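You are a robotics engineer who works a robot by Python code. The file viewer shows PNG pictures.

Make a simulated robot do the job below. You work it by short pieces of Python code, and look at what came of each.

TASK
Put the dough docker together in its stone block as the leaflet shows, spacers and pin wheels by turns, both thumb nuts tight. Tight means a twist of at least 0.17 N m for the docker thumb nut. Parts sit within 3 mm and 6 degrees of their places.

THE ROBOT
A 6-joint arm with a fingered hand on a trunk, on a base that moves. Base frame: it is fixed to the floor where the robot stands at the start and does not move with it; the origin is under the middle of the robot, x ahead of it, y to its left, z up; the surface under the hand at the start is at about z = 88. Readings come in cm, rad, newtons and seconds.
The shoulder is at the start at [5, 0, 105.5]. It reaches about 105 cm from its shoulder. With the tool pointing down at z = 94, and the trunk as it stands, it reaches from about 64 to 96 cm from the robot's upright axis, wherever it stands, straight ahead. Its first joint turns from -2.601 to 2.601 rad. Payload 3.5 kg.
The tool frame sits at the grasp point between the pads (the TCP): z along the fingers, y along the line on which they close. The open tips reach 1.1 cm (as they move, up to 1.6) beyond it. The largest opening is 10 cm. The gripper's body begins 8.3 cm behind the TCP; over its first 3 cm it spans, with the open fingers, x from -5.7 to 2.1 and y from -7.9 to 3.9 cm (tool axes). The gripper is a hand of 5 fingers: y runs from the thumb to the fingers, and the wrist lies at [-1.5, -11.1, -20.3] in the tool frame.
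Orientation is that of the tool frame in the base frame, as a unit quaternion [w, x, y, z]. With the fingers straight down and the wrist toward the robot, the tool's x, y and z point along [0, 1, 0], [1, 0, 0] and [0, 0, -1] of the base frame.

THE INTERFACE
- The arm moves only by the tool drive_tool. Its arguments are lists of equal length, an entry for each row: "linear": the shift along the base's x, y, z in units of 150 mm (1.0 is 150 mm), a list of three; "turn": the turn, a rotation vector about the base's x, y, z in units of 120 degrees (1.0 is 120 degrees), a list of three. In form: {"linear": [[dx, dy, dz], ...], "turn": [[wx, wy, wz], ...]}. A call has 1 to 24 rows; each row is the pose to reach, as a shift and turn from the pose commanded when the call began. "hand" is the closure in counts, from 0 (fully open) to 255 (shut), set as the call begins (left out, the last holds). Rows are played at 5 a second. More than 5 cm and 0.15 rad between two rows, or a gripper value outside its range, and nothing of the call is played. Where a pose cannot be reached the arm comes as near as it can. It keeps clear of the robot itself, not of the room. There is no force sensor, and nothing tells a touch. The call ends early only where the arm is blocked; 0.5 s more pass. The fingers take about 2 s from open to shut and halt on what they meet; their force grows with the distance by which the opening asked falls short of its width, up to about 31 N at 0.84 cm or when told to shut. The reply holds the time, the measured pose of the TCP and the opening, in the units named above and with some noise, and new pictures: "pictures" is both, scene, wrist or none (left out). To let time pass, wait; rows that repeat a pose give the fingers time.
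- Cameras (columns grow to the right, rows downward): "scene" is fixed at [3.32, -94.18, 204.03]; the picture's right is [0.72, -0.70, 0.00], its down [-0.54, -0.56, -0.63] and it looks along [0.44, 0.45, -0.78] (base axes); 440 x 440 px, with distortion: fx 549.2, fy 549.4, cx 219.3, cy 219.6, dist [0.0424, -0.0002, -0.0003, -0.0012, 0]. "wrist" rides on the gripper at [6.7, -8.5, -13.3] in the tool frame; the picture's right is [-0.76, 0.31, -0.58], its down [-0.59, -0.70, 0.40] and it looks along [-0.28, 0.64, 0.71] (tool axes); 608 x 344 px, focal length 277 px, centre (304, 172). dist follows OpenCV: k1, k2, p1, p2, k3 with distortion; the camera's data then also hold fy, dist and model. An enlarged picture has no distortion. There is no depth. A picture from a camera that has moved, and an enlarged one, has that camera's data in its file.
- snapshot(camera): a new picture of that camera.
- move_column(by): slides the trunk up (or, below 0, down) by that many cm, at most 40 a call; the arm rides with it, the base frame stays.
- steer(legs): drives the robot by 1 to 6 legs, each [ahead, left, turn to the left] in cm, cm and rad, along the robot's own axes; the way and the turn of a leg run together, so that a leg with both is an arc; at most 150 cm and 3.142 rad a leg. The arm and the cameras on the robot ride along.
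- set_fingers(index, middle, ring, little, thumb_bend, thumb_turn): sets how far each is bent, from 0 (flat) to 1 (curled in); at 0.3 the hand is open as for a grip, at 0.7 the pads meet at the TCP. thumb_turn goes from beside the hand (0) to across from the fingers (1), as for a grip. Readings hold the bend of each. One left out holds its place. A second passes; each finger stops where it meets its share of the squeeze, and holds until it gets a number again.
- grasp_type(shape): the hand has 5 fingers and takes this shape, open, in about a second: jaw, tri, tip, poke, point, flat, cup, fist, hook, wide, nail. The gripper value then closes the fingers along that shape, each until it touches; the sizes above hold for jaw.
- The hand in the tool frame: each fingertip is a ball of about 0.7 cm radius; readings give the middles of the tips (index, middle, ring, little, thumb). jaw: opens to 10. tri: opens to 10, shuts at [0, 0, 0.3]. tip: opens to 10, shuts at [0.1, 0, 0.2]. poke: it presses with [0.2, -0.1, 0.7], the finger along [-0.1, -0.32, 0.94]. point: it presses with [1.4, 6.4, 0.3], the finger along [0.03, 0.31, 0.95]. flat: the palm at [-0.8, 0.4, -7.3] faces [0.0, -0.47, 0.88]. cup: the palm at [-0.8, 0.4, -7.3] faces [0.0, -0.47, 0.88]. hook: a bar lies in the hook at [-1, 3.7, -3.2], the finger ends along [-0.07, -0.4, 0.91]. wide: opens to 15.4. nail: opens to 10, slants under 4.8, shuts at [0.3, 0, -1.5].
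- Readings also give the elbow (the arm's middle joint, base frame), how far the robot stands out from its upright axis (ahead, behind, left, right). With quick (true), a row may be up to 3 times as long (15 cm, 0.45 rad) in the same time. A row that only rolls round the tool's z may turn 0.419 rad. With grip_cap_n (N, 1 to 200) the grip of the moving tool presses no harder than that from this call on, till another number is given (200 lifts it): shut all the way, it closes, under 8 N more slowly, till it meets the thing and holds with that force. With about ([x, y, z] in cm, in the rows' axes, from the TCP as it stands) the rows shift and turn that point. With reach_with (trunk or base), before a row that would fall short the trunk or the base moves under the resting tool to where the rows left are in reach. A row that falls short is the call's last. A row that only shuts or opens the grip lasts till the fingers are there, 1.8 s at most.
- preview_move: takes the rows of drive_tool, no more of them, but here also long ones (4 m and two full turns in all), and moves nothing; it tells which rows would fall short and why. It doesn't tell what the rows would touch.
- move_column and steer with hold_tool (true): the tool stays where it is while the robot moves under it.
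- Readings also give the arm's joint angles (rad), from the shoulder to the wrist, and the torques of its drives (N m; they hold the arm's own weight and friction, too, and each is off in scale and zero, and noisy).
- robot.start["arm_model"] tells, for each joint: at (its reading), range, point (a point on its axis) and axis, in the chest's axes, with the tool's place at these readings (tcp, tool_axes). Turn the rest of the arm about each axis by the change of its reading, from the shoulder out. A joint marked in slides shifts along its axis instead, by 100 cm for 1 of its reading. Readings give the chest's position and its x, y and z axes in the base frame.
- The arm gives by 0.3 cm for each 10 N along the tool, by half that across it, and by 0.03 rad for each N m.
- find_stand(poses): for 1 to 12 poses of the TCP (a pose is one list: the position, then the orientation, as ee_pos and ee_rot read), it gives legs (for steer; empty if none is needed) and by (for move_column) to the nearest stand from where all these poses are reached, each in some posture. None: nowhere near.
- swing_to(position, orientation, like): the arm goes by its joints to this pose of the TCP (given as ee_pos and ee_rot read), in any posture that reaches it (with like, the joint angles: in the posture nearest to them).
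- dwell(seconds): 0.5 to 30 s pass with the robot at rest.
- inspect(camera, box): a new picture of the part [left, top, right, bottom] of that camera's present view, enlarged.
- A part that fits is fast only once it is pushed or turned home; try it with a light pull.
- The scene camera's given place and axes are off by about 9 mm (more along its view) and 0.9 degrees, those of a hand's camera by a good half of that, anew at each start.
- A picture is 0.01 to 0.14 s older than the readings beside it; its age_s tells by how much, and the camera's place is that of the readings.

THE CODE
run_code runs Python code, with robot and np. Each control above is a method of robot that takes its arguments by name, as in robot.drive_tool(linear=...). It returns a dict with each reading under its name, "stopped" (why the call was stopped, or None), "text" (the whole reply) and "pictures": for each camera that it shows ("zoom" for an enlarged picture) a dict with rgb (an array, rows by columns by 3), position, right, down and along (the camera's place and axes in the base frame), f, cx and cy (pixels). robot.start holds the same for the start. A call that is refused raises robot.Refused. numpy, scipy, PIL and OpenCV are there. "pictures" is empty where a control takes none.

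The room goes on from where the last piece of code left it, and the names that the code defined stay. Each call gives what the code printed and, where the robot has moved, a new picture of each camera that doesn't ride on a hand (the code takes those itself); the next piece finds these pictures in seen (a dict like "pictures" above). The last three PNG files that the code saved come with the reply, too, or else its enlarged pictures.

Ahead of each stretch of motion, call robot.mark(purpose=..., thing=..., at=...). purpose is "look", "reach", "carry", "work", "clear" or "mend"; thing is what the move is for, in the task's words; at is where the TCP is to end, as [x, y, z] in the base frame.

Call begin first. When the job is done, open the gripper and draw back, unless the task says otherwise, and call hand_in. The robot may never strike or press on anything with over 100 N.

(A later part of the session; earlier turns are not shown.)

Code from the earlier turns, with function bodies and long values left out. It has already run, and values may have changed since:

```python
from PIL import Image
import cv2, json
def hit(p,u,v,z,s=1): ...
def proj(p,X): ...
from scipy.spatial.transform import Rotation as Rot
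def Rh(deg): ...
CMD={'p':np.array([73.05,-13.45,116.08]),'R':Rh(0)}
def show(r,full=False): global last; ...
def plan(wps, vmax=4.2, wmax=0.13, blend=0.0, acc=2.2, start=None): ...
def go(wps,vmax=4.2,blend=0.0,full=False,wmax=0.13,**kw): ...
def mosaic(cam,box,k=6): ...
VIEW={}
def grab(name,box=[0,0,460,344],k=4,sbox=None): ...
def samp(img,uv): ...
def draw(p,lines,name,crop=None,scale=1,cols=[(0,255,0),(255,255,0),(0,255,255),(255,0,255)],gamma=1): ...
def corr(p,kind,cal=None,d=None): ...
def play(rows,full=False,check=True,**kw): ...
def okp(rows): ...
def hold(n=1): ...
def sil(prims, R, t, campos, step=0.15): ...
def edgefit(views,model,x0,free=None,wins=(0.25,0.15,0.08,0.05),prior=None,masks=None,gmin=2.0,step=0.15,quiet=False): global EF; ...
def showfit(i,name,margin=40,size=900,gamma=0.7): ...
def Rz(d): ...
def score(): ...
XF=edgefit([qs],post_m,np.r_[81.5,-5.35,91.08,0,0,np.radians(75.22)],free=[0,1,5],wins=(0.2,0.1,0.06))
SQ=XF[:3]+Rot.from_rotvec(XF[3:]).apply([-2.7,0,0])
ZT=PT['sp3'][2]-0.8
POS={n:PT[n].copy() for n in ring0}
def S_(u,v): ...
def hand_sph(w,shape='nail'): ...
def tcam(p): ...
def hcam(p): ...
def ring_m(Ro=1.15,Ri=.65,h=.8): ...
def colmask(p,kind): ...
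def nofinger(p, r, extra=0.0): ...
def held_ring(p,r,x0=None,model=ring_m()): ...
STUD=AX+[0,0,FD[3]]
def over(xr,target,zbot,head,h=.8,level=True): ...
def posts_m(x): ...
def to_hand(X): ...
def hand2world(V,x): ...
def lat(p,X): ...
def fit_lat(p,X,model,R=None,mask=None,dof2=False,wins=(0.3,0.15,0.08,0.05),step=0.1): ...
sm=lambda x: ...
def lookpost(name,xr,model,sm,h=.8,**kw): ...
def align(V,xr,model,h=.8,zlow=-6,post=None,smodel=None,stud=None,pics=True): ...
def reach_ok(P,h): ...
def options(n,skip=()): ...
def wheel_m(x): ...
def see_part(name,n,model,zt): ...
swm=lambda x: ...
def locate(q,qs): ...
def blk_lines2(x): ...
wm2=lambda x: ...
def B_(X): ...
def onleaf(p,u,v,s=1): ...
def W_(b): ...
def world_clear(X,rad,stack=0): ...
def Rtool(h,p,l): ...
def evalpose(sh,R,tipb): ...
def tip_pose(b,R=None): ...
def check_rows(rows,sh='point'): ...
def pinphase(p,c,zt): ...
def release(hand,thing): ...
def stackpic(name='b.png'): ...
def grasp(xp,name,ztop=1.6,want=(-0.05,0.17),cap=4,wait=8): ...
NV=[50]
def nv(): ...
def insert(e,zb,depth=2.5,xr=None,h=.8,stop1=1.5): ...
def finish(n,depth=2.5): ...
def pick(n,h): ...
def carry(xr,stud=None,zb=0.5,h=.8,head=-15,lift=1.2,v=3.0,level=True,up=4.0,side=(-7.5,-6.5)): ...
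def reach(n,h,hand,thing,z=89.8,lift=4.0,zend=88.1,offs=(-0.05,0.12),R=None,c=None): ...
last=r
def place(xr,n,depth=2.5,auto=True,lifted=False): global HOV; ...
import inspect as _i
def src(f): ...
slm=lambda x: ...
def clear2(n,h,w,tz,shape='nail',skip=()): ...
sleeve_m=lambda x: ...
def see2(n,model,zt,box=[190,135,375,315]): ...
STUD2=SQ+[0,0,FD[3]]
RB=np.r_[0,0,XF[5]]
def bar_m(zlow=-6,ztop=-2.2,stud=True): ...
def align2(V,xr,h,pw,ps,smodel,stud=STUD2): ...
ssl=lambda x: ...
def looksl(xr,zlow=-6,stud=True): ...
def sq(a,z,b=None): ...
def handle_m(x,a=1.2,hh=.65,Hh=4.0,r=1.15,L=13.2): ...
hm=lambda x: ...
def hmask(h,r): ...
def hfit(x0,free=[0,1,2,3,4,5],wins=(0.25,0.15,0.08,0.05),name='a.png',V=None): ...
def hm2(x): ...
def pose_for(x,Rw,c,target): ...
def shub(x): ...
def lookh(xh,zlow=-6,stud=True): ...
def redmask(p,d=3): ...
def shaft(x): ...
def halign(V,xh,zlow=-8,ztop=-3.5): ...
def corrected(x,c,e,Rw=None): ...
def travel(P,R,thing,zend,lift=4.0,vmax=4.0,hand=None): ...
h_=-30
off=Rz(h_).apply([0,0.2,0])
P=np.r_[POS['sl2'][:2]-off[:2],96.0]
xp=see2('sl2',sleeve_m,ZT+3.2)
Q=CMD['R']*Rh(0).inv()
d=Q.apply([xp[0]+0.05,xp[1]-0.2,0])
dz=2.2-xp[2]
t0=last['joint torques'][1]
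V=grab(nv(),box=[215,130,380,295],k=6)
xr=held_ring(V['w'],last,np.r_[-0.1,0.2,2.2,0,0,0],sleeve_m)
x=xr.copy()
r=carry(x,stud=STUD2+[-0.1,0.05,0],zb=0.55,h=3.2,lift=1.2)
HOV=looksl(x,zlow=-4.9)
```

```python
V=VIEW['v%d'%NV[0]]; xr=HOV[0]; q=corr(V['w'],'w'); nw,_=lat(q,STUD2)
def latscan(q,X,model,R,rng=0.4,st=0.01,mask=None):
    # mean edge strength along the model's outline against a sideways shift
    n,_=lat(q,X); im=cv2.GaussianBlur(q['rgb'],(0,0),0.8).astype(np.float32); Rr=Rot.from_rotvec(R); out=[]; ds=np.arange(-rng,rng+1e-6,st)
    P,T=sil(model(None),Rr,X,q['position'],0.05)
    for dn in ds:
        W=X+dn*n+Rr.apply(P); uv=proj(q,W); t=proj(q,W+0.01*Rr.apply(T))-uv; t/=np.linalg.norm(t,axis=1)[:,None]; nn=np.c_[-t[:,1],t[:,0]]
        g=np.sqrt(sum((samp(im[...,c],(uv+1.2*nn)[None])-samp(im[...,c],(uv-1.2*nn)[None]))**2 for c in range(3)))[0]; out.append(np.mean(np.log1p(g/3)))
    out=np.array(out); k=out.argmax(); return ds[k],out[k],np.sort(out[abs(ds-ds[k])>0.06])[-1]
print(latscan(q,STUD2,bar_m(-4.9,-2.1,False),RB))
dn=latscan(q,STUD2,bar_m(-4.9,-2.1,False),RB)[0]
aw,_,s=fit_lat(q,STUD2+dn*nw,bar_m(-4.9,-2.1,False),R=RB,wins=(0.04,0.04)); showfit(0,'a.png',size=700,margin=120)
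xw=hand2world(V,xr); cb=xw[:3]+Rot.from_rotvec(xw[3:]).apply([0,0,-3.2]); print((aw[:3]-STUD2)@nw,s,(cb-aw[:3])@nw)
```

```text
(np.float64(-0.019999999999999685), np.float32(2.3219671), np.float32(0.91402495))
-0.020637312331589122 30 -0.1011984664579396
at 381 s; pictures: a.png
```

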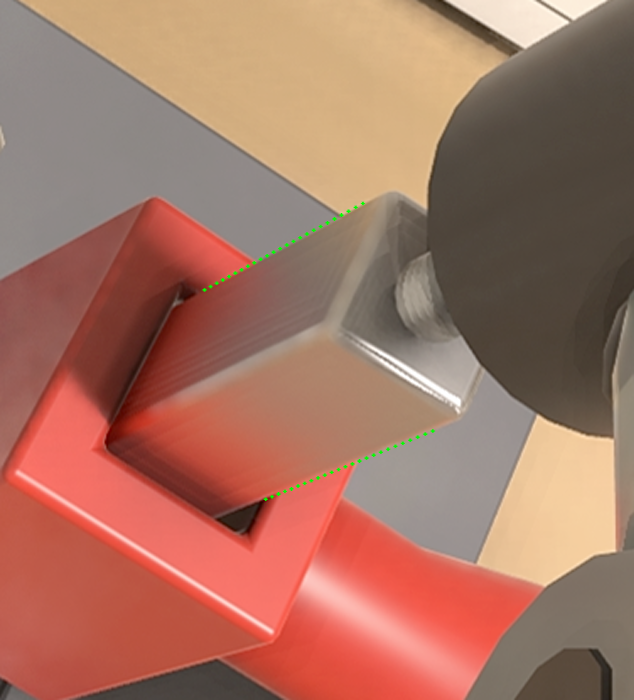

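```python
s_=_i.getsource(align2).replace("for dn in(0,-.2,.2,-.4,.4):","for dn in(latscan(q,stud,pw,RB)[0],):").replace("R=RB,wins=(0.15,0.08,0.05))","R=RB,wins=(0.04,0.04))")
exec(s_)
def looksl(xr,zlow=-6,stud=True,ztop=-2.6):
    V=grab(nv(),box=[190,130,380,305],k=6,sbox=[160,100,233,173]); xr=held_ring(V['w'],last,xr,sleeve_m); showfit(0,'b.png',size=600,margin=150)
    e,zb=align2(V,xr,3.2,bar_m(zlow,ztop,False),bar_m(zlow,-2.4,stud),ssl); return xr,e,zb
e,zb=align2(V,xr,3.2,bar_m(-4.9,-2.1,False),bar_m(-4.9,-2.4,True),ssl)
t0=last['joint torques'][1]; p=CMD['p']+np.r_[-e,0]
r=go([(p+[0,0,-0.4],None,0.5),(p+[0,0,-(zb+1.35)],None,0.7)]); print(t0-r['joint torques'][1])
HOV=looksl(xr,zlow=-5.0,stud=False)
```

```text
lat w -0.101 s -0.031 offset [-0.05 -0.1 ] bottom z 0.3 0.21 scores 30 25 55 tilt [-0.56 -0.17] post s 0.045
t 381.8 pos [81.0, -8.18, 103.45] err [ 0.12 -0.17 -0.07] rot(deg) [-0.33  0.12 -0.11] w 1.9 stopped None
-0.029999999999997584
edges [256] inl 1.0 med 0.003 sd [0.008, 0.006, 0.011, 0.001, 0.001]
in hand [-0.13  0.18  2.15] tilt [-0.18 -1.35]
lat w 0.052 s -0.108 offset [ 0.1  -0.05] bottom z -1.11 -1.25 scores 26 22 47 tilt [-0.52 -0.18] post s 0.043
at 382 s; pictures: scene, b.png, c.png
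```

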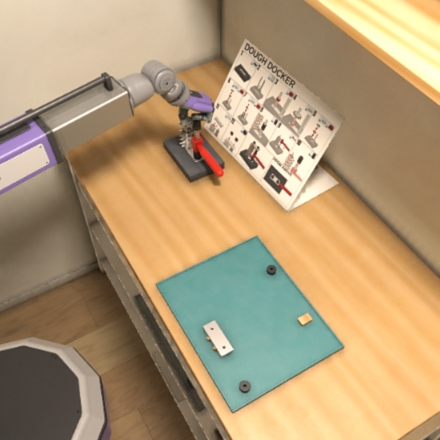

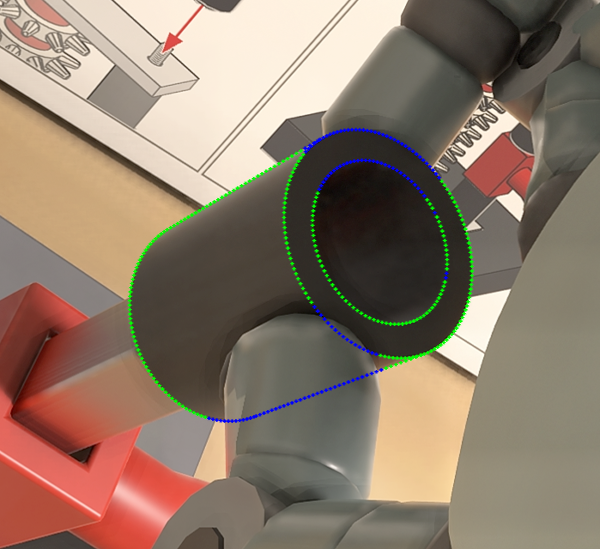

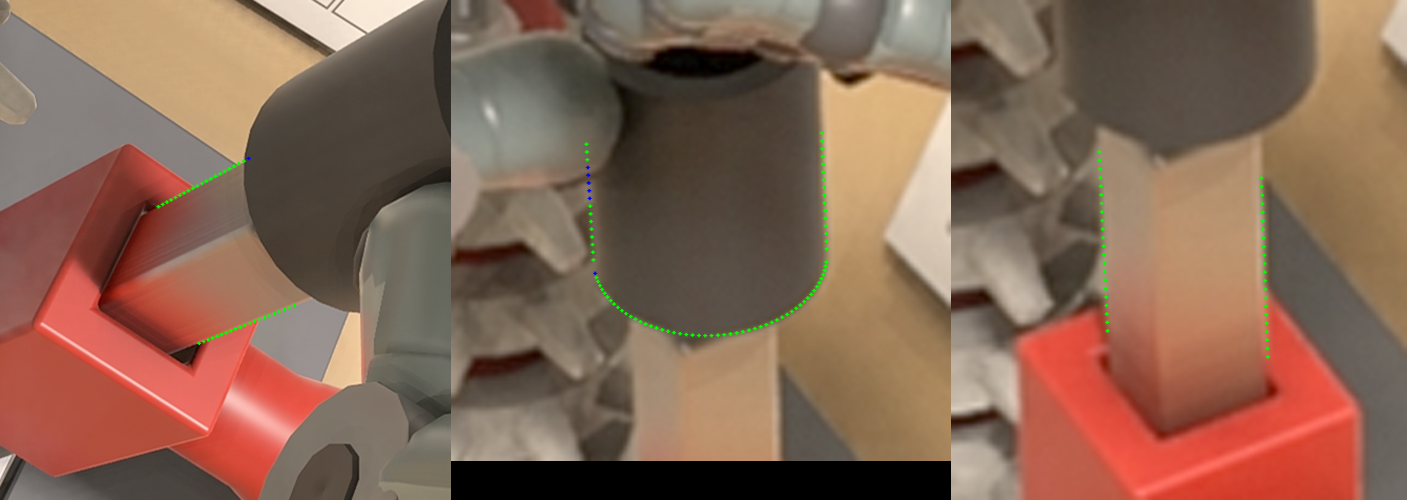

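```python
xr,e,zb=HOV; t0=last['joint torques'][1]; p=CMD['p']+np.r_[-e,0]
r=go([(p+[0,0,-0.35],None,0.3)]); xr,e,zb=looksl(xr,zlow=-5.0,stud=False,ztop=-2.9); HOV=(xr,e,zb)
assert np.linalg.norm(e)<0.08
p=CMD['p']+np.r_[-e,0]
r=go([(p+[0,0,-0.15],None,0.3),(p+[0,0,-0.9],None,0.4)]); load=t0-r['joint torques'][1]; print(load,r['fingertips'][0],r['fingertips'][4])
V=grab(nv(),box=[190,130,380,305],k=6); x2=held_ring(V['w'],last,xr,sleeve_m)
assert load<1.5 and abs(x2[2]-xr[2])<0.12
r=go([(p+[0,0,-2.1],None,0.6)]); load=t0-r['joint torques'][1]; print(load)
V=grab(nv(),box=[190,130,380,305],k=6); x2=held_ring(V['w'],last,xr,sleeve_m); showfit(0,'a.png',size=600,margin=150)
assert load<1.5 and abs(x2[2]-xr[2])<0.15
release(162,'sleeve'); POS.pop('sl2'); stackpic();
```

```text
t 382.5 pos [80.97, -8.1, 103.25] err [ 0.19 -0.13  0.08] rot(deg) [-0.35 -0.04 -0.11] w 1.9 stopped None
edges [257] inl 1.0 med 0.003 sd [0.008, 0.006, 0.011, 0.001, 0.001]
in hand [-0.13  0.18  2.15] tilt [-0.18 -1.36]
lat w 0.070 s 0.005 offset [0.04 0.06] bottom z -1.35 -1.57 scores 16 18 62 tilt [-0.59 -0.09] post s 0.041
t 383.6 pos [80.71, -8.08, 102.39] err [-0.02 -0.06  0.12] rot(deg) [-0.35 -0.04 -0.11] w 1.9 stopped None
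-0.5800000000000018 [0.3, 1.56, -1.34] [0.33, -1.75, -1.51]
edges [258] inl 1.0 med 0.003 sd [0.008, 0.006, 0.011, 0.001, 0.001]
in hand [-0.13  0.18  2.15] tilt [-0.16 -1.37]
t 384.6 pos [80.73, -8.11, 101.02] err [-0.   -0.09 -0.05] rot(deg) [-0.35 -0.04 -0.11] w 1.9 stopped None
0.1999999999999993
edges [254] inl 0.98 med 0.003 sd [0.008, 0.006, 0.011, 0.001, 0.001]
in hand [-0.13  0.19  2.15] tilt [-0.96 -1.46]
t 386.4 pos [80.73, -8.11, 101.04] err [-0.   -0.09 -0.03] rot(deg) [-0.35 -0.04 -0.11] w 3.66 stopped None
[0.23, 2.55, -1.47] [0.19, -2.57, -1.56]
at 386 s; pictures: scene, c.png, a.png, b.png
```

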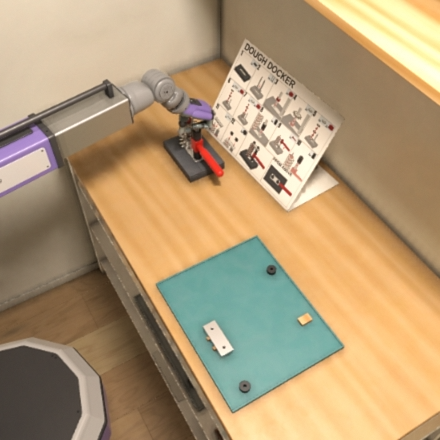

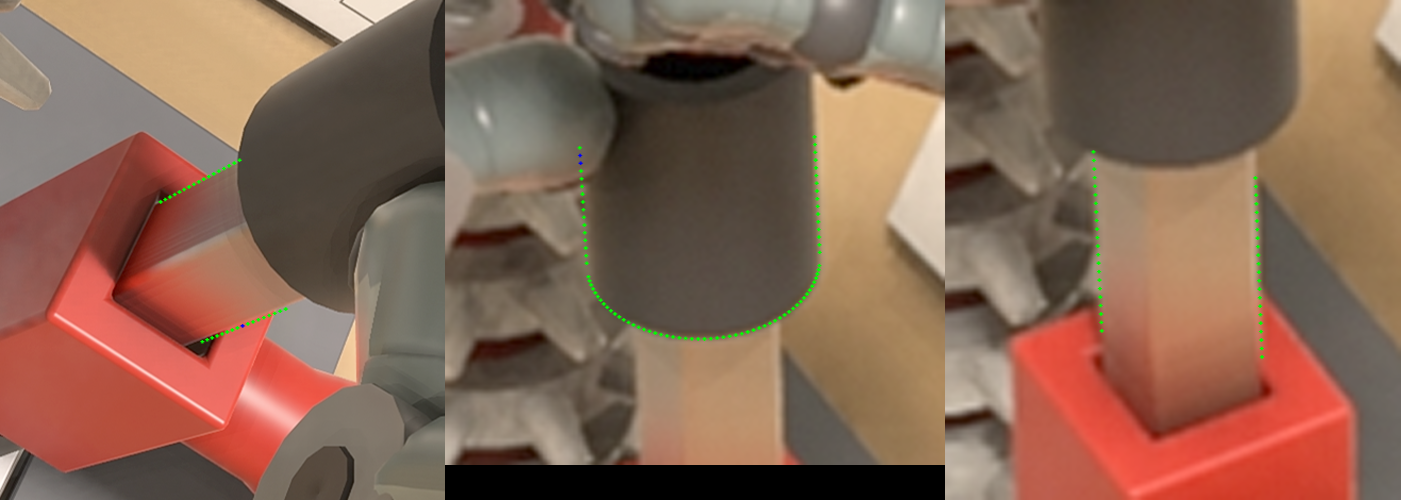

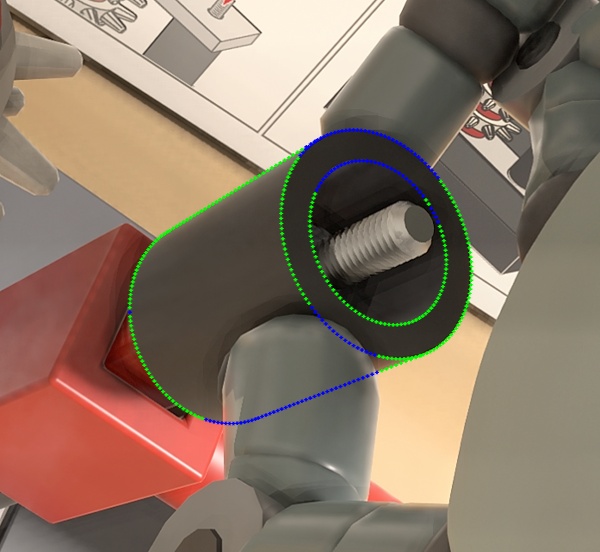

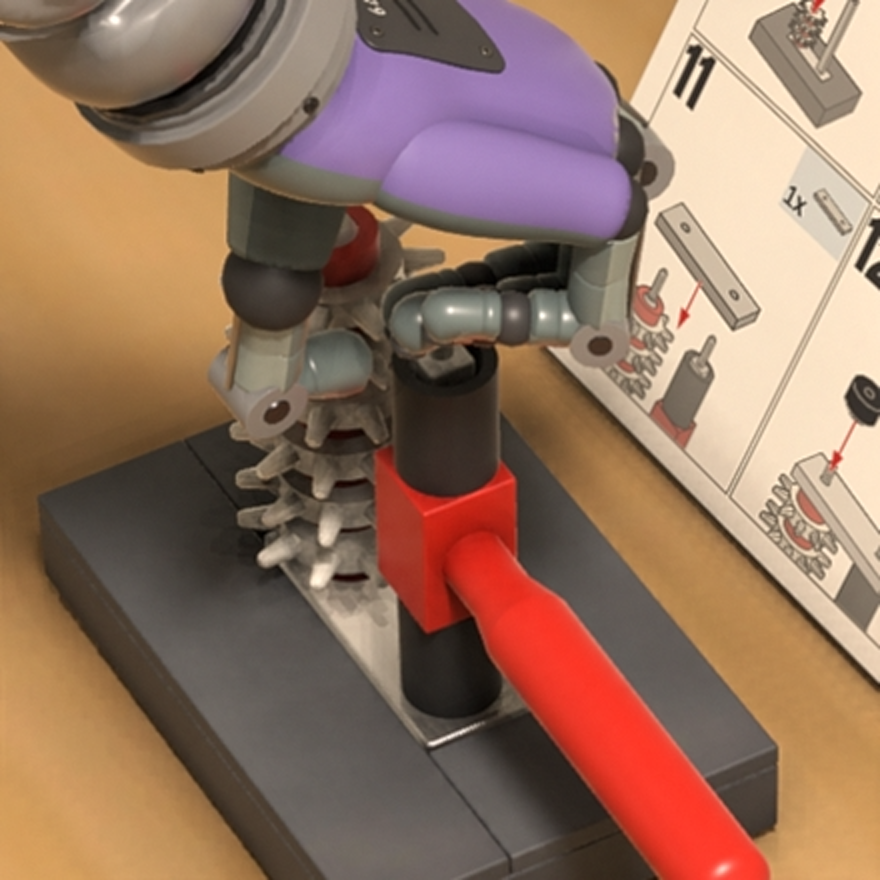

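```python
SC4=corr(mosaic('scene',[185,305,258,378]),'s'); im=draw(SC4,[],None,crop=[80,60,320,340],scale=4); Image.fromarray(im).save('a.png')
def plate_m(x,L=4.3,W=1.6,T=.6,r=.4): return sq(L-.02,-.02,W-.02)+[('circ',[2.7,0,0],r),('circ',[-2.7,0,0],r),('box',[0,0,-T/2],[L,W,T/2],.05,(0,1))]
c0=(POS['ph1']+POS['ph2'])/2; res=[]
for zt in(1.2,1.3,1.4,1.5,1.6):
    c=hit(SC4,*proj(SC4,c0),ZT+zt)
    for r_ in(.35,.38,.41):
        x=edgefit([SC4],lambda x:plate_m(x,r=r_),np.r_[c,0,0,np.radians(75.8)],free=[0,1,5],wins=(0.25,0.15,0.08,0.05),step=0.08,gmin=0.8,quiet=True); res.append((score(),zt,r_,x)); print(zt,r_,res[-1][0],x[:3],np.degrees(x[5]).round(2))
b=max(res,key=lambda t:t[0]); XP=edgefit([SC4],lambda x:plate_m(x,r=b[2]),b[3],free=[0,1,5],wins=(0.05,),step=0.08,gmin=0.8); showfit(0,'b.png',size=900,margin=30);
```

```text
1.2 0.35 401 [ 44.14 -52.94  90.13] 75.25
1.2 0.38 417 [ 44.15 -52.94  90.13] 75.27
1.2 0.41 387 [ 44.15 -52.94  90.13] 75.26
1.3 0.35 404 [ 44.11 -52.98  90.23] 75.25
1.3 0.38 440 [ 44.11 -52.98  90.23] 75.27
1.3 0.41 407 [ 44.11 -52.98  90.23] 75.26
1.4 0.35 405 [ 44.07 -53.01  90.33] 75.25
1.4 0.38 434 [ 44.07 -53.01  90.33] 75.26
1.4 0.41 407 [ 44.07 -53.01  90.33] 75.25
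1.5 0.35 377 [ 44.03 -53.05  90.43] 75.25
1.5 0.38 417 [ 44.04 -53.05  90.43] 75.26
1.5 0.41 364 [ 44.03 -53.05  90.43] 75.25
1.6 0.35 366 [ 44.   -53.09  90.53] 75.25
1.6 0.38 357 [ 44.   -53.09  90.53] 75.26
1.6 0.41 363 [ 44.   -53.09  90.53] 75.25
edges [643] inl 0.92 med 0.008 sd [0.001, 0.001, 0.0]
at 386 s; pictures: a.png, b.png
```

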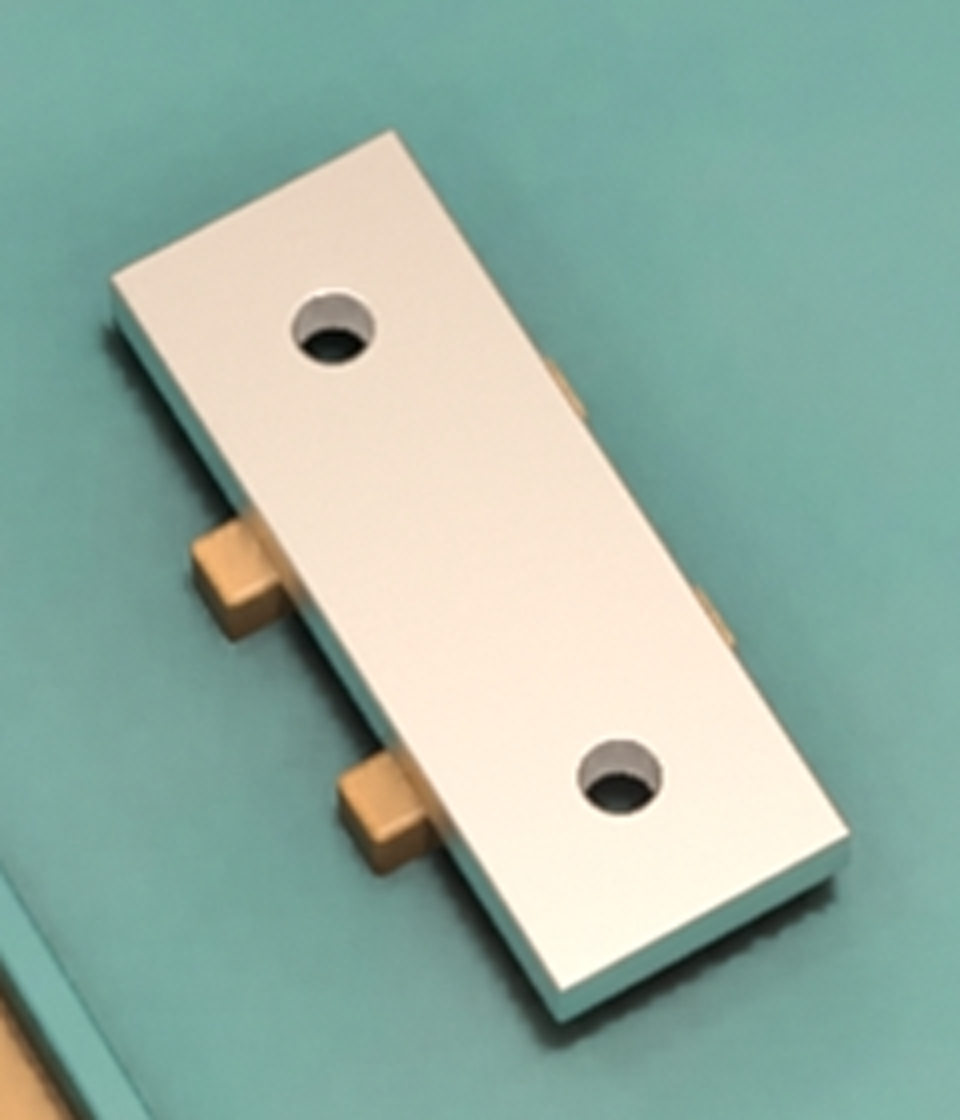

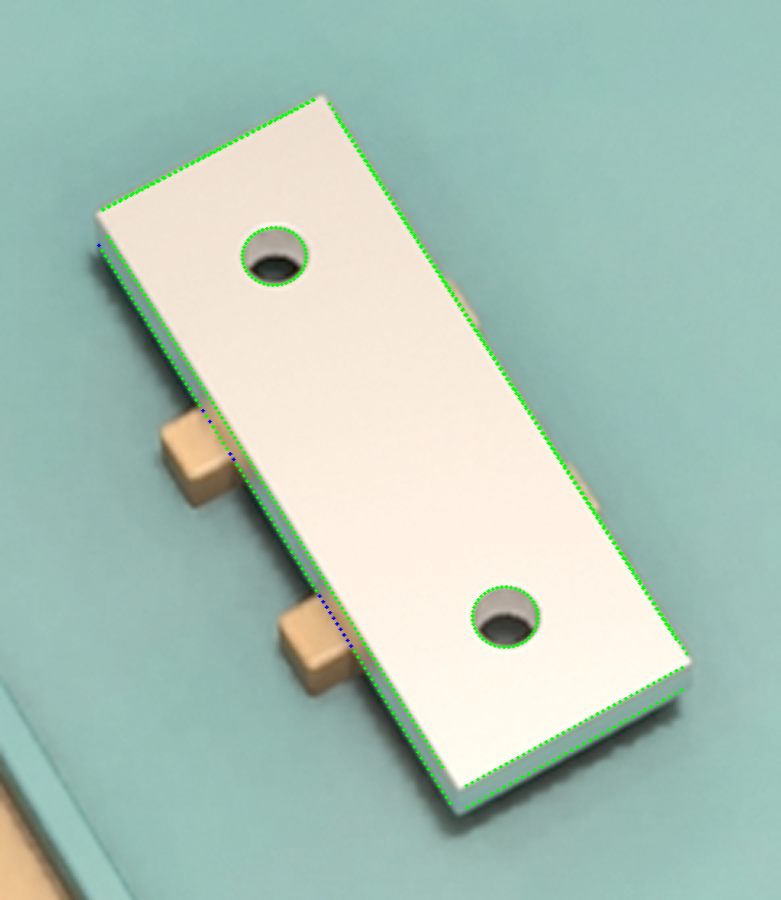

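```python
Rp=Rot.from_rotvec(XP[3:])
def pp(u,v,z): return Rp.inv().apply(hit(SC4,(u+.5)/4-.5+80,(v+.5)/4-.5+60,ZT+z)-np.r_[XP[:2],ZT])
for nm,u,v,z in(('s1 bottom near',237,641,0),('s2 bottom near',383,877,0)): print(nm,pp(u,v,z))
for z in(.6,.7,.8):
    print(z,pp(228,603,z),pp(194,545,z),pp(375,838,z),pp(340,778,z),pp(552,360,z),pp(586,413,z),pp(737,642,z))
print([c for c in dir(robot) if not c.startswith('_')])
```

```text
s1 bottom near [0.89 2.1  0.  ]
s2 bottom near [-1.92  2.11  0.  ]
0.6 [1.02 2.12 0.6 ] [1.71 2.1  0.6 ] [-1.79  2.12  0.6 ] [-1.09  2.1   0.6 ] [ 1.67 -1.85  0.6 ] [ 1.01 -1.85  0.6 ] [-1.79 -1.86  0.6 ]
0.7 [0.97 2.14 0.7 ] [1.66 2.12 0.7 ] [-1.83  2.14  0.7 ] [-1.14  2.12  0.7 ] [ 1.62 -1.83  0.7 ] [ 0.97 -1.82  0.7 ] [-1.83 -1.84  0.7 ]
0.8 [0.93 2.16 0.8 ] [1.62 2.15 0.8 ] [-1.87  2.17  0.8 ] [-1.18  2.14  0.8 ] [ 1.58 -1.8   0.8 ] [ 0.92 -1.79  0.8 ] [-1.87 -1.81  0.8 ]
['Refused', 'start']
at 386 s; pictures: none, as the robot has not moved
```

```python
XP=np.r_[44.07,-53.01,ZT+1.4,0,0,np.radians(75.26)]; hp=75.26-180
P=XP[:3]+[0,0,4.0]
print(okp([(XP[:3],Rh(hp))]), okp([(np.r_[XF[:2],104.5],Rh(hp))]), okp([(np.r_[XF[:2],102.2],Rh(hp))]))
travel(P,Rh(hp),'top plate',90.35,lift=3.4)
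r=robot.grasp_type(shape='tri'); show(r); print(r['fingertips'])
pm=lambda x:plate_m(x,r=.38)
def pfit(V,x0,free=[0,1,2,3,4,5],wins=(0.25,0.15,0.08,0.05),name='a.png',mask=None):
    h=hcam(V['w']); x=edgefit([h],pm,x0,free=free,wins=wins,step=0.08,gmin=0.8,masks=[mask]); print('plate in hand',x[:3],'rot',np.degrees(x[3:])); showfit(0,name,size=900,margin=100); return x
V=grab(nv(),box=[170,70,400,330],k=4); x0,Q=to_hand(XP[:3]); xpl=pfit(V,np.r_[x0,0,0,0],free=[0,1,2,5],wins=(0.3,0.2,0.1,0.05))
```

```text
(True, 'every row is in reach\nfingertips at the last pose, as now bent (base frame): [[43.7, -55.6, 91.7], [43.7, -51.7, 93.5], [42.3, -50.8, 94.4], [41.3, -50.8, 95.3], [45.0, -50.6, 91.8]]') (True, 'every row is in reach\nfingertips at the last pose, as now bent (base frame): [[81.1, -7.9, 105.9], [81.2, -4.0, 107.7], [79.7, -3.1, 108.6], [78.8, -3.1, 109.5], [82.5, -2.9, 106.0]]') (True, 'every row is in reach\nfingertips at the last pose, as now bent (base frame): [[81.1, -7.9, 103.6], [81.2, -4.0, 105.4], [79.7, -3.1, 106.3], [78.8, -3.1, 107.2], [82.5, -2.9, 103.7]]')
19
t 391.5 pos [44.13, -53.02, 94.49] err [ 0.06 -0.01  0.16] rot(deg) [ 0.01  0.11 -0.08] w 3.66 stopped None
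t 392.4 pos [44.23, -53.09, 94.25] err [ 0.16 -0.08 -0.08] rot(deg) [0.01 0.11 0.04] w 9.78 stopped None
[[0.74, 5.55, -0.01], [-0.91, 5.39, 0.39], [-2.34, -1.68, -4.1], [-3.34, -1.48, -4.87], [0.07, -5.62, 0.33]]
edges [639] inl 0.87 med 0.011 sd [0.004, 0.003, 0.007, 0.001]
plate in hand [-0.06 -0.09 -3.88] rot [0.   0.   0.33]
at 392 s; pictures: scene, a.png
```

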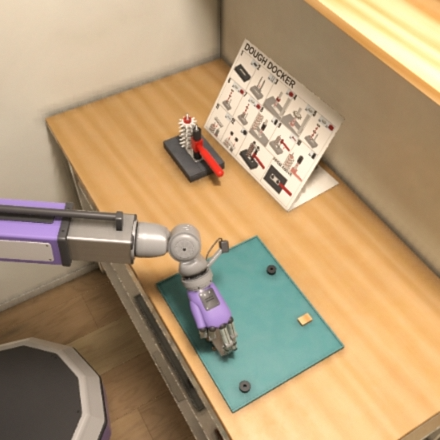

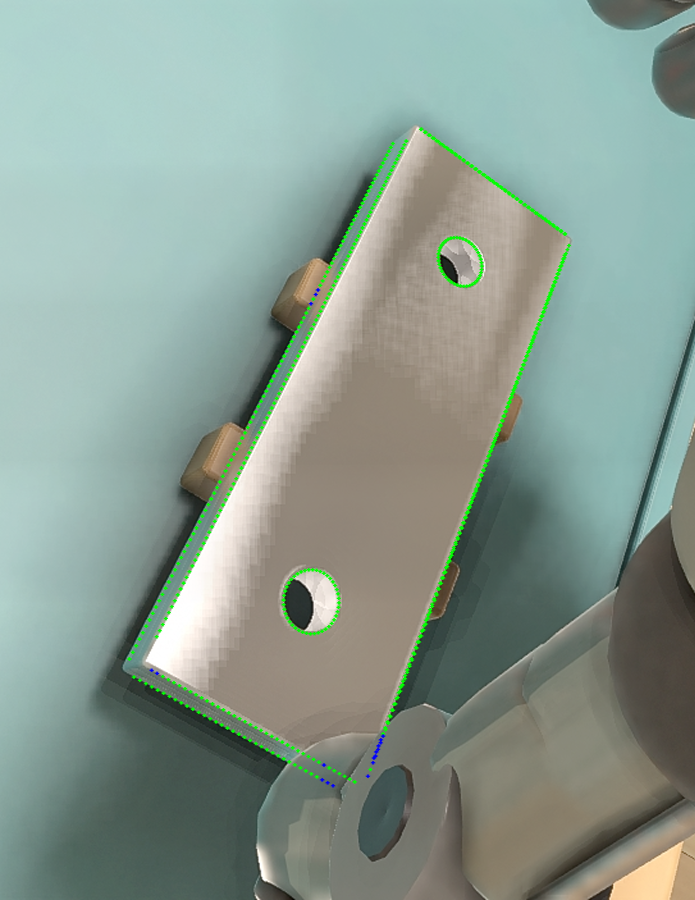

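```python
Q=CMD['R']*Rh(0).inv(); d=Q.apply([xpl[0]+0.06,xpl[1]+0.02,0]); t0=last['joint torques'][1]; R_=Rz(np.degrees(xpl[5]))*CMD['R']
r=go([(CMD['p']+d+[0,0,-1.2],R_),(CMD['p']+d+[0,0,-(0.03-xpl[2])],None,0.8)],vmax=1.0,hand=0); print(r['fingertips'],t0-r['joint torques'][1])
V=grab(nv(),box=[170,70,400,344],k=4); xpl=pfit(V,np.r_[-0.06,-0.02,0.03,0,0,0],mask=lambda uv,P:(P[:,0]>-4.0)|(P[:,1]>1.0))
```

```text
t 394.0 pos [44.15, -53.01, 90.37] err [ 0.15 -0.01 -0.04] rot(deg) [-0.1   0.13  0.05] w 10.0 stopped None
[[0.9, 5.6, 0.05], [-0.92, 5.71, 0.36], [-2.34, -1.68, -4.1], [-3.34, -1.48, -4.87], [0.03, -5.88, 0.26]] 0.5500000000000007
edges [574] inl 0.85 med 0.006 sd [0.009, 0.006, 0.015, 0.003, 0.002, 0.001]
plate in hand [-0.21 -0.01  0.3 ] rot [ 0.62  0.7  -0.69]
at 394 s; pictures: scene, a.png
```

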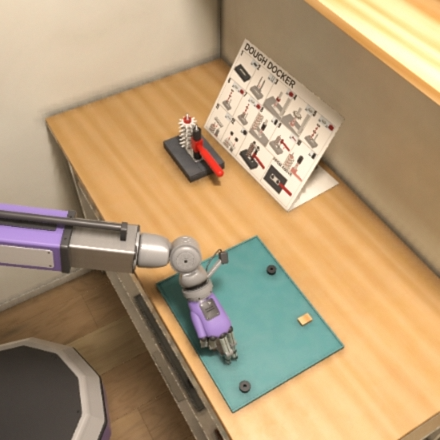

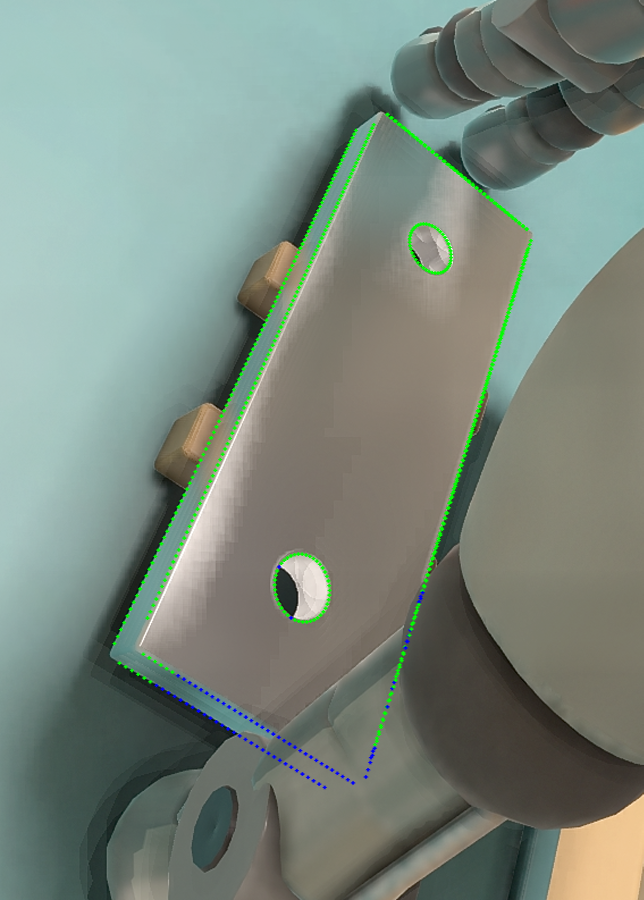

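```python
def plate2(x,L=4.3,W=1.6,T=.6,r=.38): return [('circ',[2.7,0,0],r),('circ',[-2.7,0,0],r),('box',[0,0,-T/2],[L,W,T/2],.04,(0,1,2))]
def handmask(h):
    # thumb and palm as they appear in the hand picture (hand camera pixels)
    def m(uv,P):
        return ~(((P[:,1]<0.6)&(P[:,0]<-3.7))|((P[:,1]<-1)&(P[:,0]<-1.0)))
    return m
h=hcam(V['w'])
for r_ in(.38,.4):
  for T in(.5,.6):
    for fr in([0,1,2,5],[0,1,2,3,4,5]):
        x=edgefit([h],lambda x:plate2(x,r=r_,T=T),np.r_[-0.1,-0.02,0.1,0,0,0],free=fr,wins=(0.2,0.1,0.05,0.04),step=0.08,gmin=0.8,masks=[handmask(h)],quiet=True); print(r_,T,score(),x[:3],np.degrees(x[3:]))
x=edgefit([h],lambda x:plate2(x,r=.4),np.r_[-0.1,-0.02,0.1,0,0,0],free=[0,1,2,5],wins=(0.2,0.1,0.05,0.04),step=0.08,gmin=0.8,masks=[handmask(h)]); showfit(0,'a.png',size=1400,margin=30)
p=mosaic('scene',[190,300,263,373]); draw(p,[],'b.png',scale=2);
```

```text
0.38 0.5 170 [-0.22  0.01  0.27] [ 0.   0.  -0.6]
0.38 0.5 235 [-0.28  0.06  0.4 ] [ 0.18  1.34 -0.93]
0.38 0.6 228 [-0.15 -0.05  0.19] [ 0.    0.   -0.45]
0.38 0.6 260 [-0.19 -0.02  0.27] [ 0.42  0.78 -0.7 ]
0.4 0.5 219 [-0.23  0.03  0.31] [ 0.    0.   -0.48]
0.4 0.5 236 [-0.26  0.05  0.37] [-0.03  1.1  -0.87]
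0.4 0.6 230 [-0.16 -0.05  0.19] [ 0.    0.   -0.47]
0.4 0.6 235 [-0.19 -0.02  0.26] [ 0.4   0.68 -0.7 ]
edges [295] inl 0.95 med 0.006 sd [0.007, 0.004, 0.009, 0.001]
at 394 s; pictures: a.png, b.png
```

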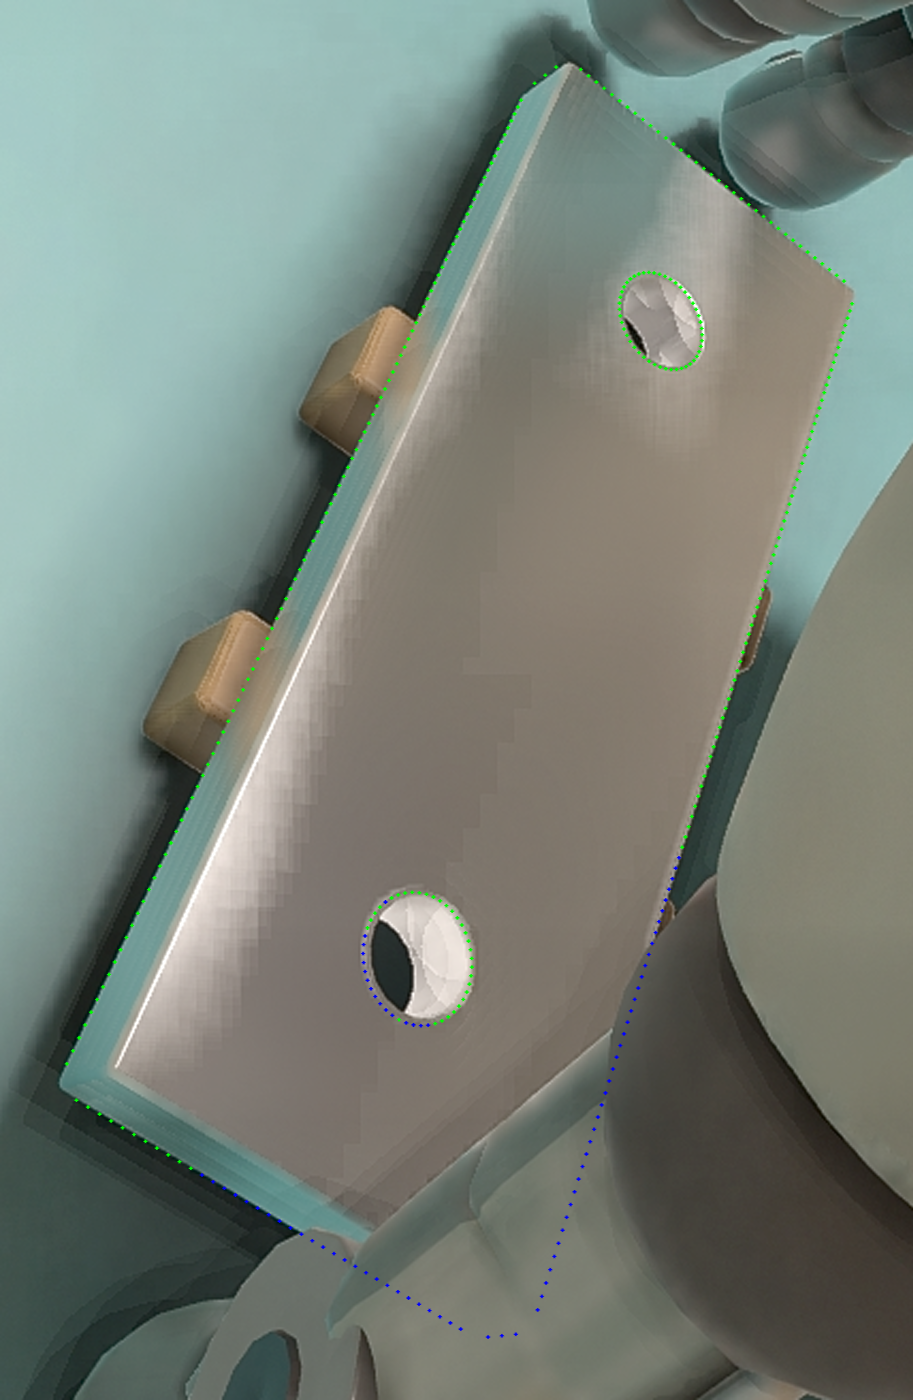

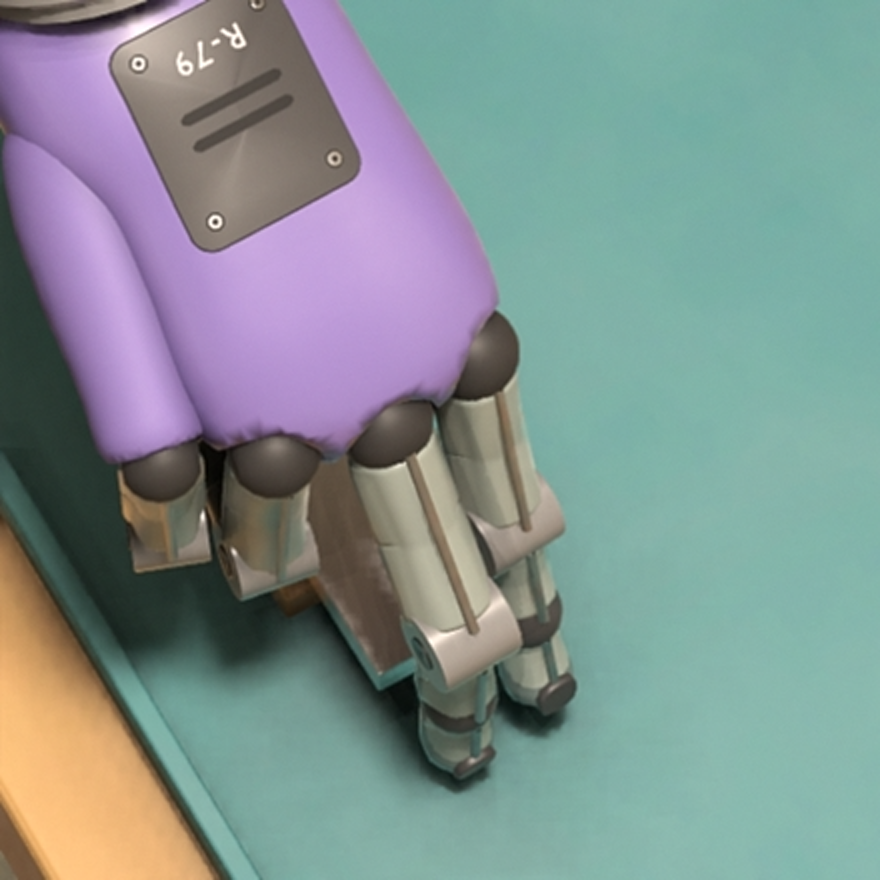

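```python
r=play([(CMD['p']+Q.apply([-0.06,0,0])+[0,0,0.05],CMD['R'])]*7,hand=255,grip_cap_n=10,check=False); print(r['fingertips'],t0-r['joint torques'][1])
pm=lambda x:plate2(x,r=.39)
V=grab(nv(),box=[170,70,400,344],k=4); xpl=pfit(V,np.r_[-0.1,-0.03,0.15,0,0,0],mask=handmask(None))
```

```text
t 396.3 pos [44.11, -52.99, 90.42] err [ 0.09 -0.05 -0.04] rot(deg) [-0.1   0.13  0.05] w 8.4 stopped None
[[0.9, 4.82, 0.21], [-0.94, 4.75, 0.49], [-2.26, -2.06, -5.31], [-3.23, -1.68, -6.17], [-0.01, -4.92, 0.3]] 1.370000000000001
edges [305] inl 0.91 med 0.005 sd [0.013, 0.008, 0.022, 0.005, 0.003, 0.001]
plate in hand [-0.23  0.04  0.32] rot [ 1.62  1.22 -0.57]
at 396 s; pictures: scene, a.png
```

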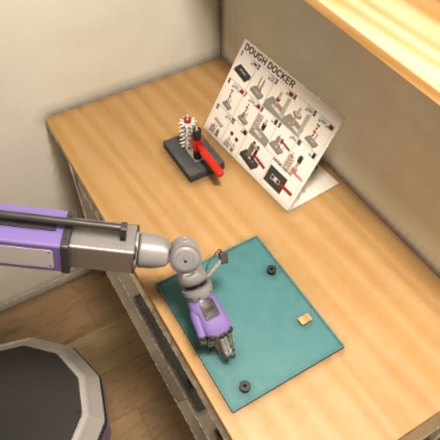

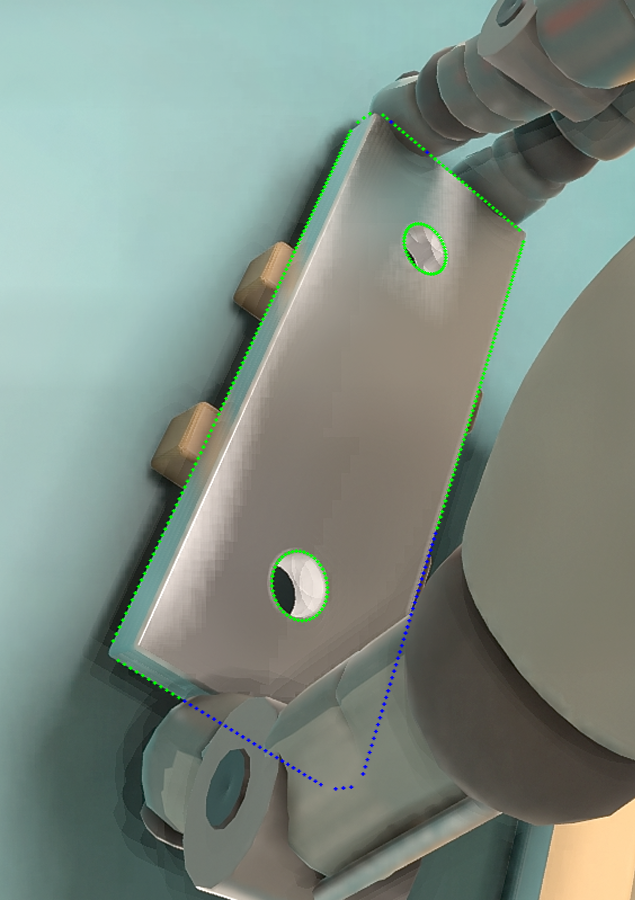

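```python
def plate3(x): 
    return [('circ',[x[10],0,0],x[9]),('circ',[-x[10],0,0],x[9]),('box',[0,0,-x[8]/2],[x[6],x[7],x[8]/2],.04,(0,1,2))]
def plate3f(x):
    L,W,T,r,a=x[6:11]; P=[]
    return plate3(x)
# scale-free scan in the scene picture
best=[]
for L in(4.27,4.3,4.33,4.36):
  for W in(1.58,1.6,1.62,1.65):
    m=lambda x:[('circ',[2.7,0,0],.38),('circ',[-2.7,0,0],.38),('box',[0,0,-.3],[L,W,.3],.04,(0,1))]
    x=edgefit([SC4],m,XP,free=[0,1,5],wins=(0.1,0.05),step=0.08,gmin=0.8,quiet=True); best.append((score(),L,W))
print(sorted(best)[::-1][:5])
names=list(VIEW)[-3:]
for k in names:
    h=hcam(VIEW[k]['w']); best=[]; x0=np.r_[-0.1,-0.05,-3.9 if k==names[0] else 0.15,0,0,0]
    for L in(4.27,4.3,4.33,4.36):
      for W in(1.58,1.6,1.63):
        m=lambda x:[('circ',[2.7,0,0],.39),('circ',[-2.7,0,0],.39),('box',[0,0,-.3],[L,W,.3],.04,(0,1,2))]
        x=edgefit([h],m,x0,free=[0,1,2,5],wins=(0.15,0.08,0.04),step=0.08,gmin=0.8,masks=[handmask(h)],quiet=True); best.append((score(),L,W,x[:3].round(2).tolist(),round(float(np.degrees(x[5])),2)))
    print(k,sorted(best)[::-1][:3])
```

```text
[(263, 4.33, 1.6), (253, 4.3, 1.6), (253, 4.27, 1.6), (219, 4.36, 1.6), (195, 4.27, 1.58)]
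v110 [(196, 4.36, 1.63, [0.07, -0.17, -4.13], 0.13), (194, 4.3, 1.6, [-0.05, -0.08, -3.9], 0.12), (191, 4.27, 1.58, [-0.12, -0.02, -3.76], 0.08)]
v111 [(248, 4.27, 1.6, [-0.19, -0.03, 0.24], -0.4), (241, 4.36, 1.63, [-0.03, -0.15, -0.01], -0.42), (235, 4.3, 1.63, [-0.01, -0.13, 0.03], -0.4)]
v112 [(226, 4.27, 1.6, [-0.18, -0.0, 0.2], -0.05), (217, 4.36, 1.63, [-0.02, -0.12, -0.04], -0.07), (216, 4.36, 1.6, [-0.11, -0.02, 0.16], -0.11)]
at 396 s; pictures: none, as the robot has not moved
```

```python
robot.mark(purpose='carry',thing='top plate',at=[float(XF[0]),float(XF[1]),102.3])
r=go([(CMD['p']+[0,0,2.2],None)],vmax=0.8); print(r['fingertips'],t0-r['joint torques'][1])
pm=lambda x:plate2(x,r=.39)+[('line',[-4.2,1.57,-.02],[4.2,1.57,-.02])]
V=grab(nv(),box=[170,70,400,344],k=4); xpl2=pfit(V,np.r_[-0.1,-0.03,0.15,0,0,0],mask=handmask(None))
xpl0=pfit(VIEW[names[2]],np.r_[-0.1,-0.03,0.15,0,0,0],mask=handmask(None),name='b.png')
```

```text
t 397.4 pos [44.13, -52.89, 92.66] err [ 0.11  0.05 -0.  ] rot(deg) [-0.1   0.13  0.05] w 8.4 stopped None
[[0.9, 4.82, 0.21], [-0.94, 4.75, 0.49], [-2.27, -1.98, -5.5], [-3.28, -1.68, -6.35], [-0.01, -4.92, 0.3]] 0.6400000000000006
edges [412] inl 0.92 med 0.006 sd [0.011, 0.008, 0.018, 0.003, 0.002, 0.001]
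plate in hand [-0.24  0.05  0.32] rot [ 0.77  1.38 -0.64]
edges [411] inl 0.91 med 0.006 sd [0.012, 0.008, 0.02, 0.003, 0.002, 0.001]
plate in hand [-0.26  0.06  0.38] rot [ 2.53  1.44 -0.67]
at 397 s; pictures: scene, a.png, b.png
```

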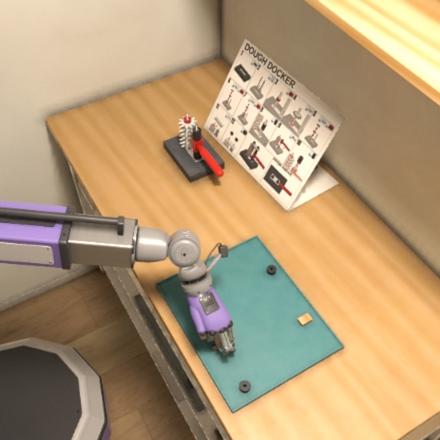

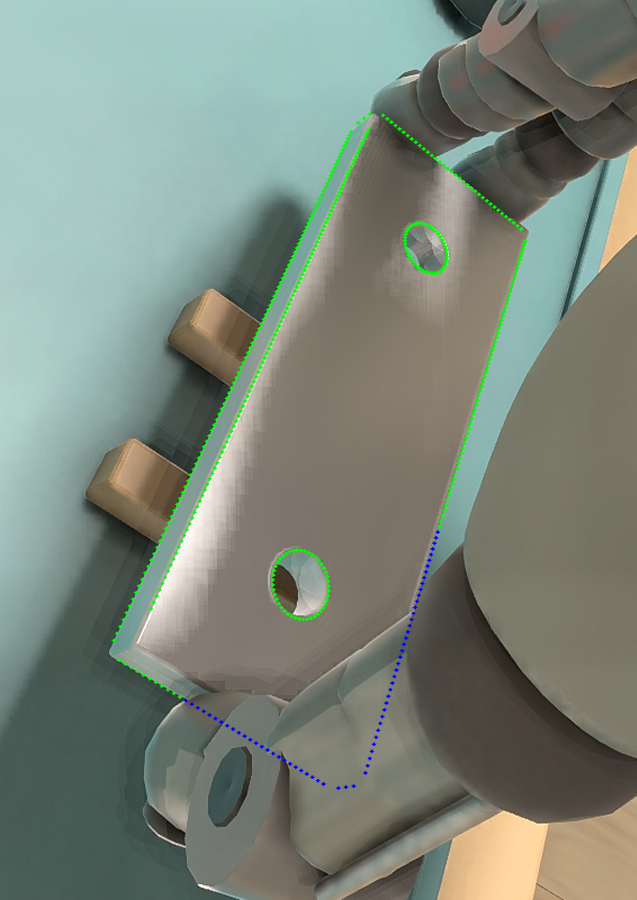

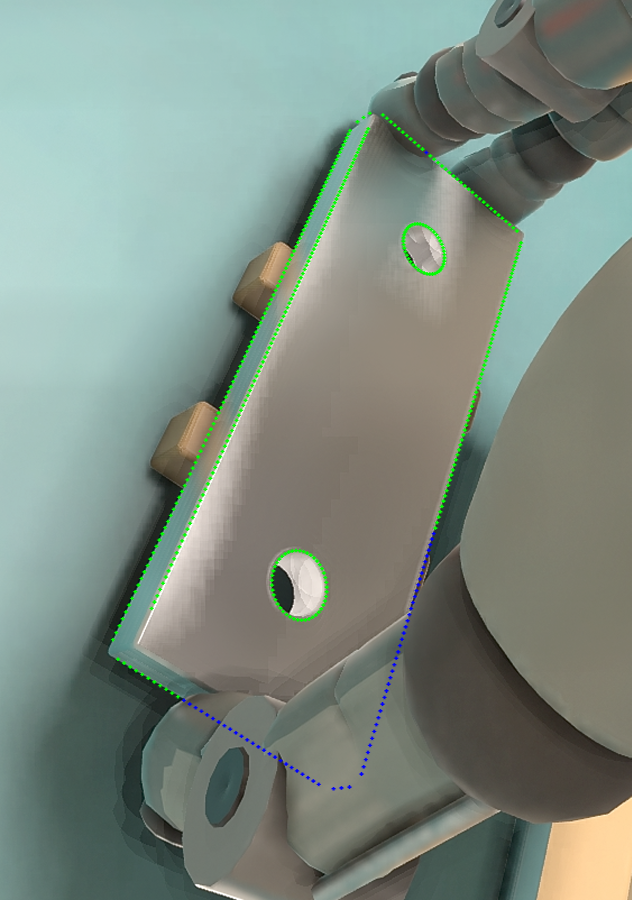

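```python
xin=np.r_[-0.08,-0.06,0.1,np.radians([-1,0,-0.4])]; RP=Rot.from_rotvec([0,0,XF[5]-np.pi]); C0=np.r_[XF[:2],STUD[2]]
p_,R_=pose_for(xin,RP,[0,0,-.6],C0+RP.apply([0,-2.0,1.0])); print(p_)
p0=CMD['p'].copy(); A=p_+[-6,-3.5,0.8]
rows=plan([(p0+[1,1.3,2],None,2.0),(A,R_,3.2),(p_+[-0.8,0,0.2],R_,2.0),(p_,R_,0.8)],blend=1.3,acc=0.9); print(len(rows))
r=play(rows); print(r['fingertips'][:2],r['fingertips'][4],r['joint torques'][1])
V=grab(nv(),box=[150,70,400,344],k=5,sbox=[160,95,233,168]); xpl=pfit(V,xpl2,mask=handmask(None)); draw(V['s'],[],'b.png',scale=2); draw(V['w'],[],'c.png',scale=0.8);
```

```text
[ 79.66  -4.89 105.04]
24
t 403.3 pos [79.75, -4.92, 105.15] err [ 0.09 -0.03  0.11] rot(deg) [0.28 0.27 0.06] w 8.25 stopped None
[[0.9, 4.82, 0.21], [-0.94, 4.75, 0.49]] [-0.01, -4.92, 0.3] 18.81
edges [410] inl 0.95 med 0.003 sd [0.01, 0.007, 0.018, 0.003, 0.003, 0.001]
plate in hand [-0.21  0.05  0.25] rot [-0.17  1.41 -0.72]
at 403 s; pictures: scene, a.png, b.png, c.png
```

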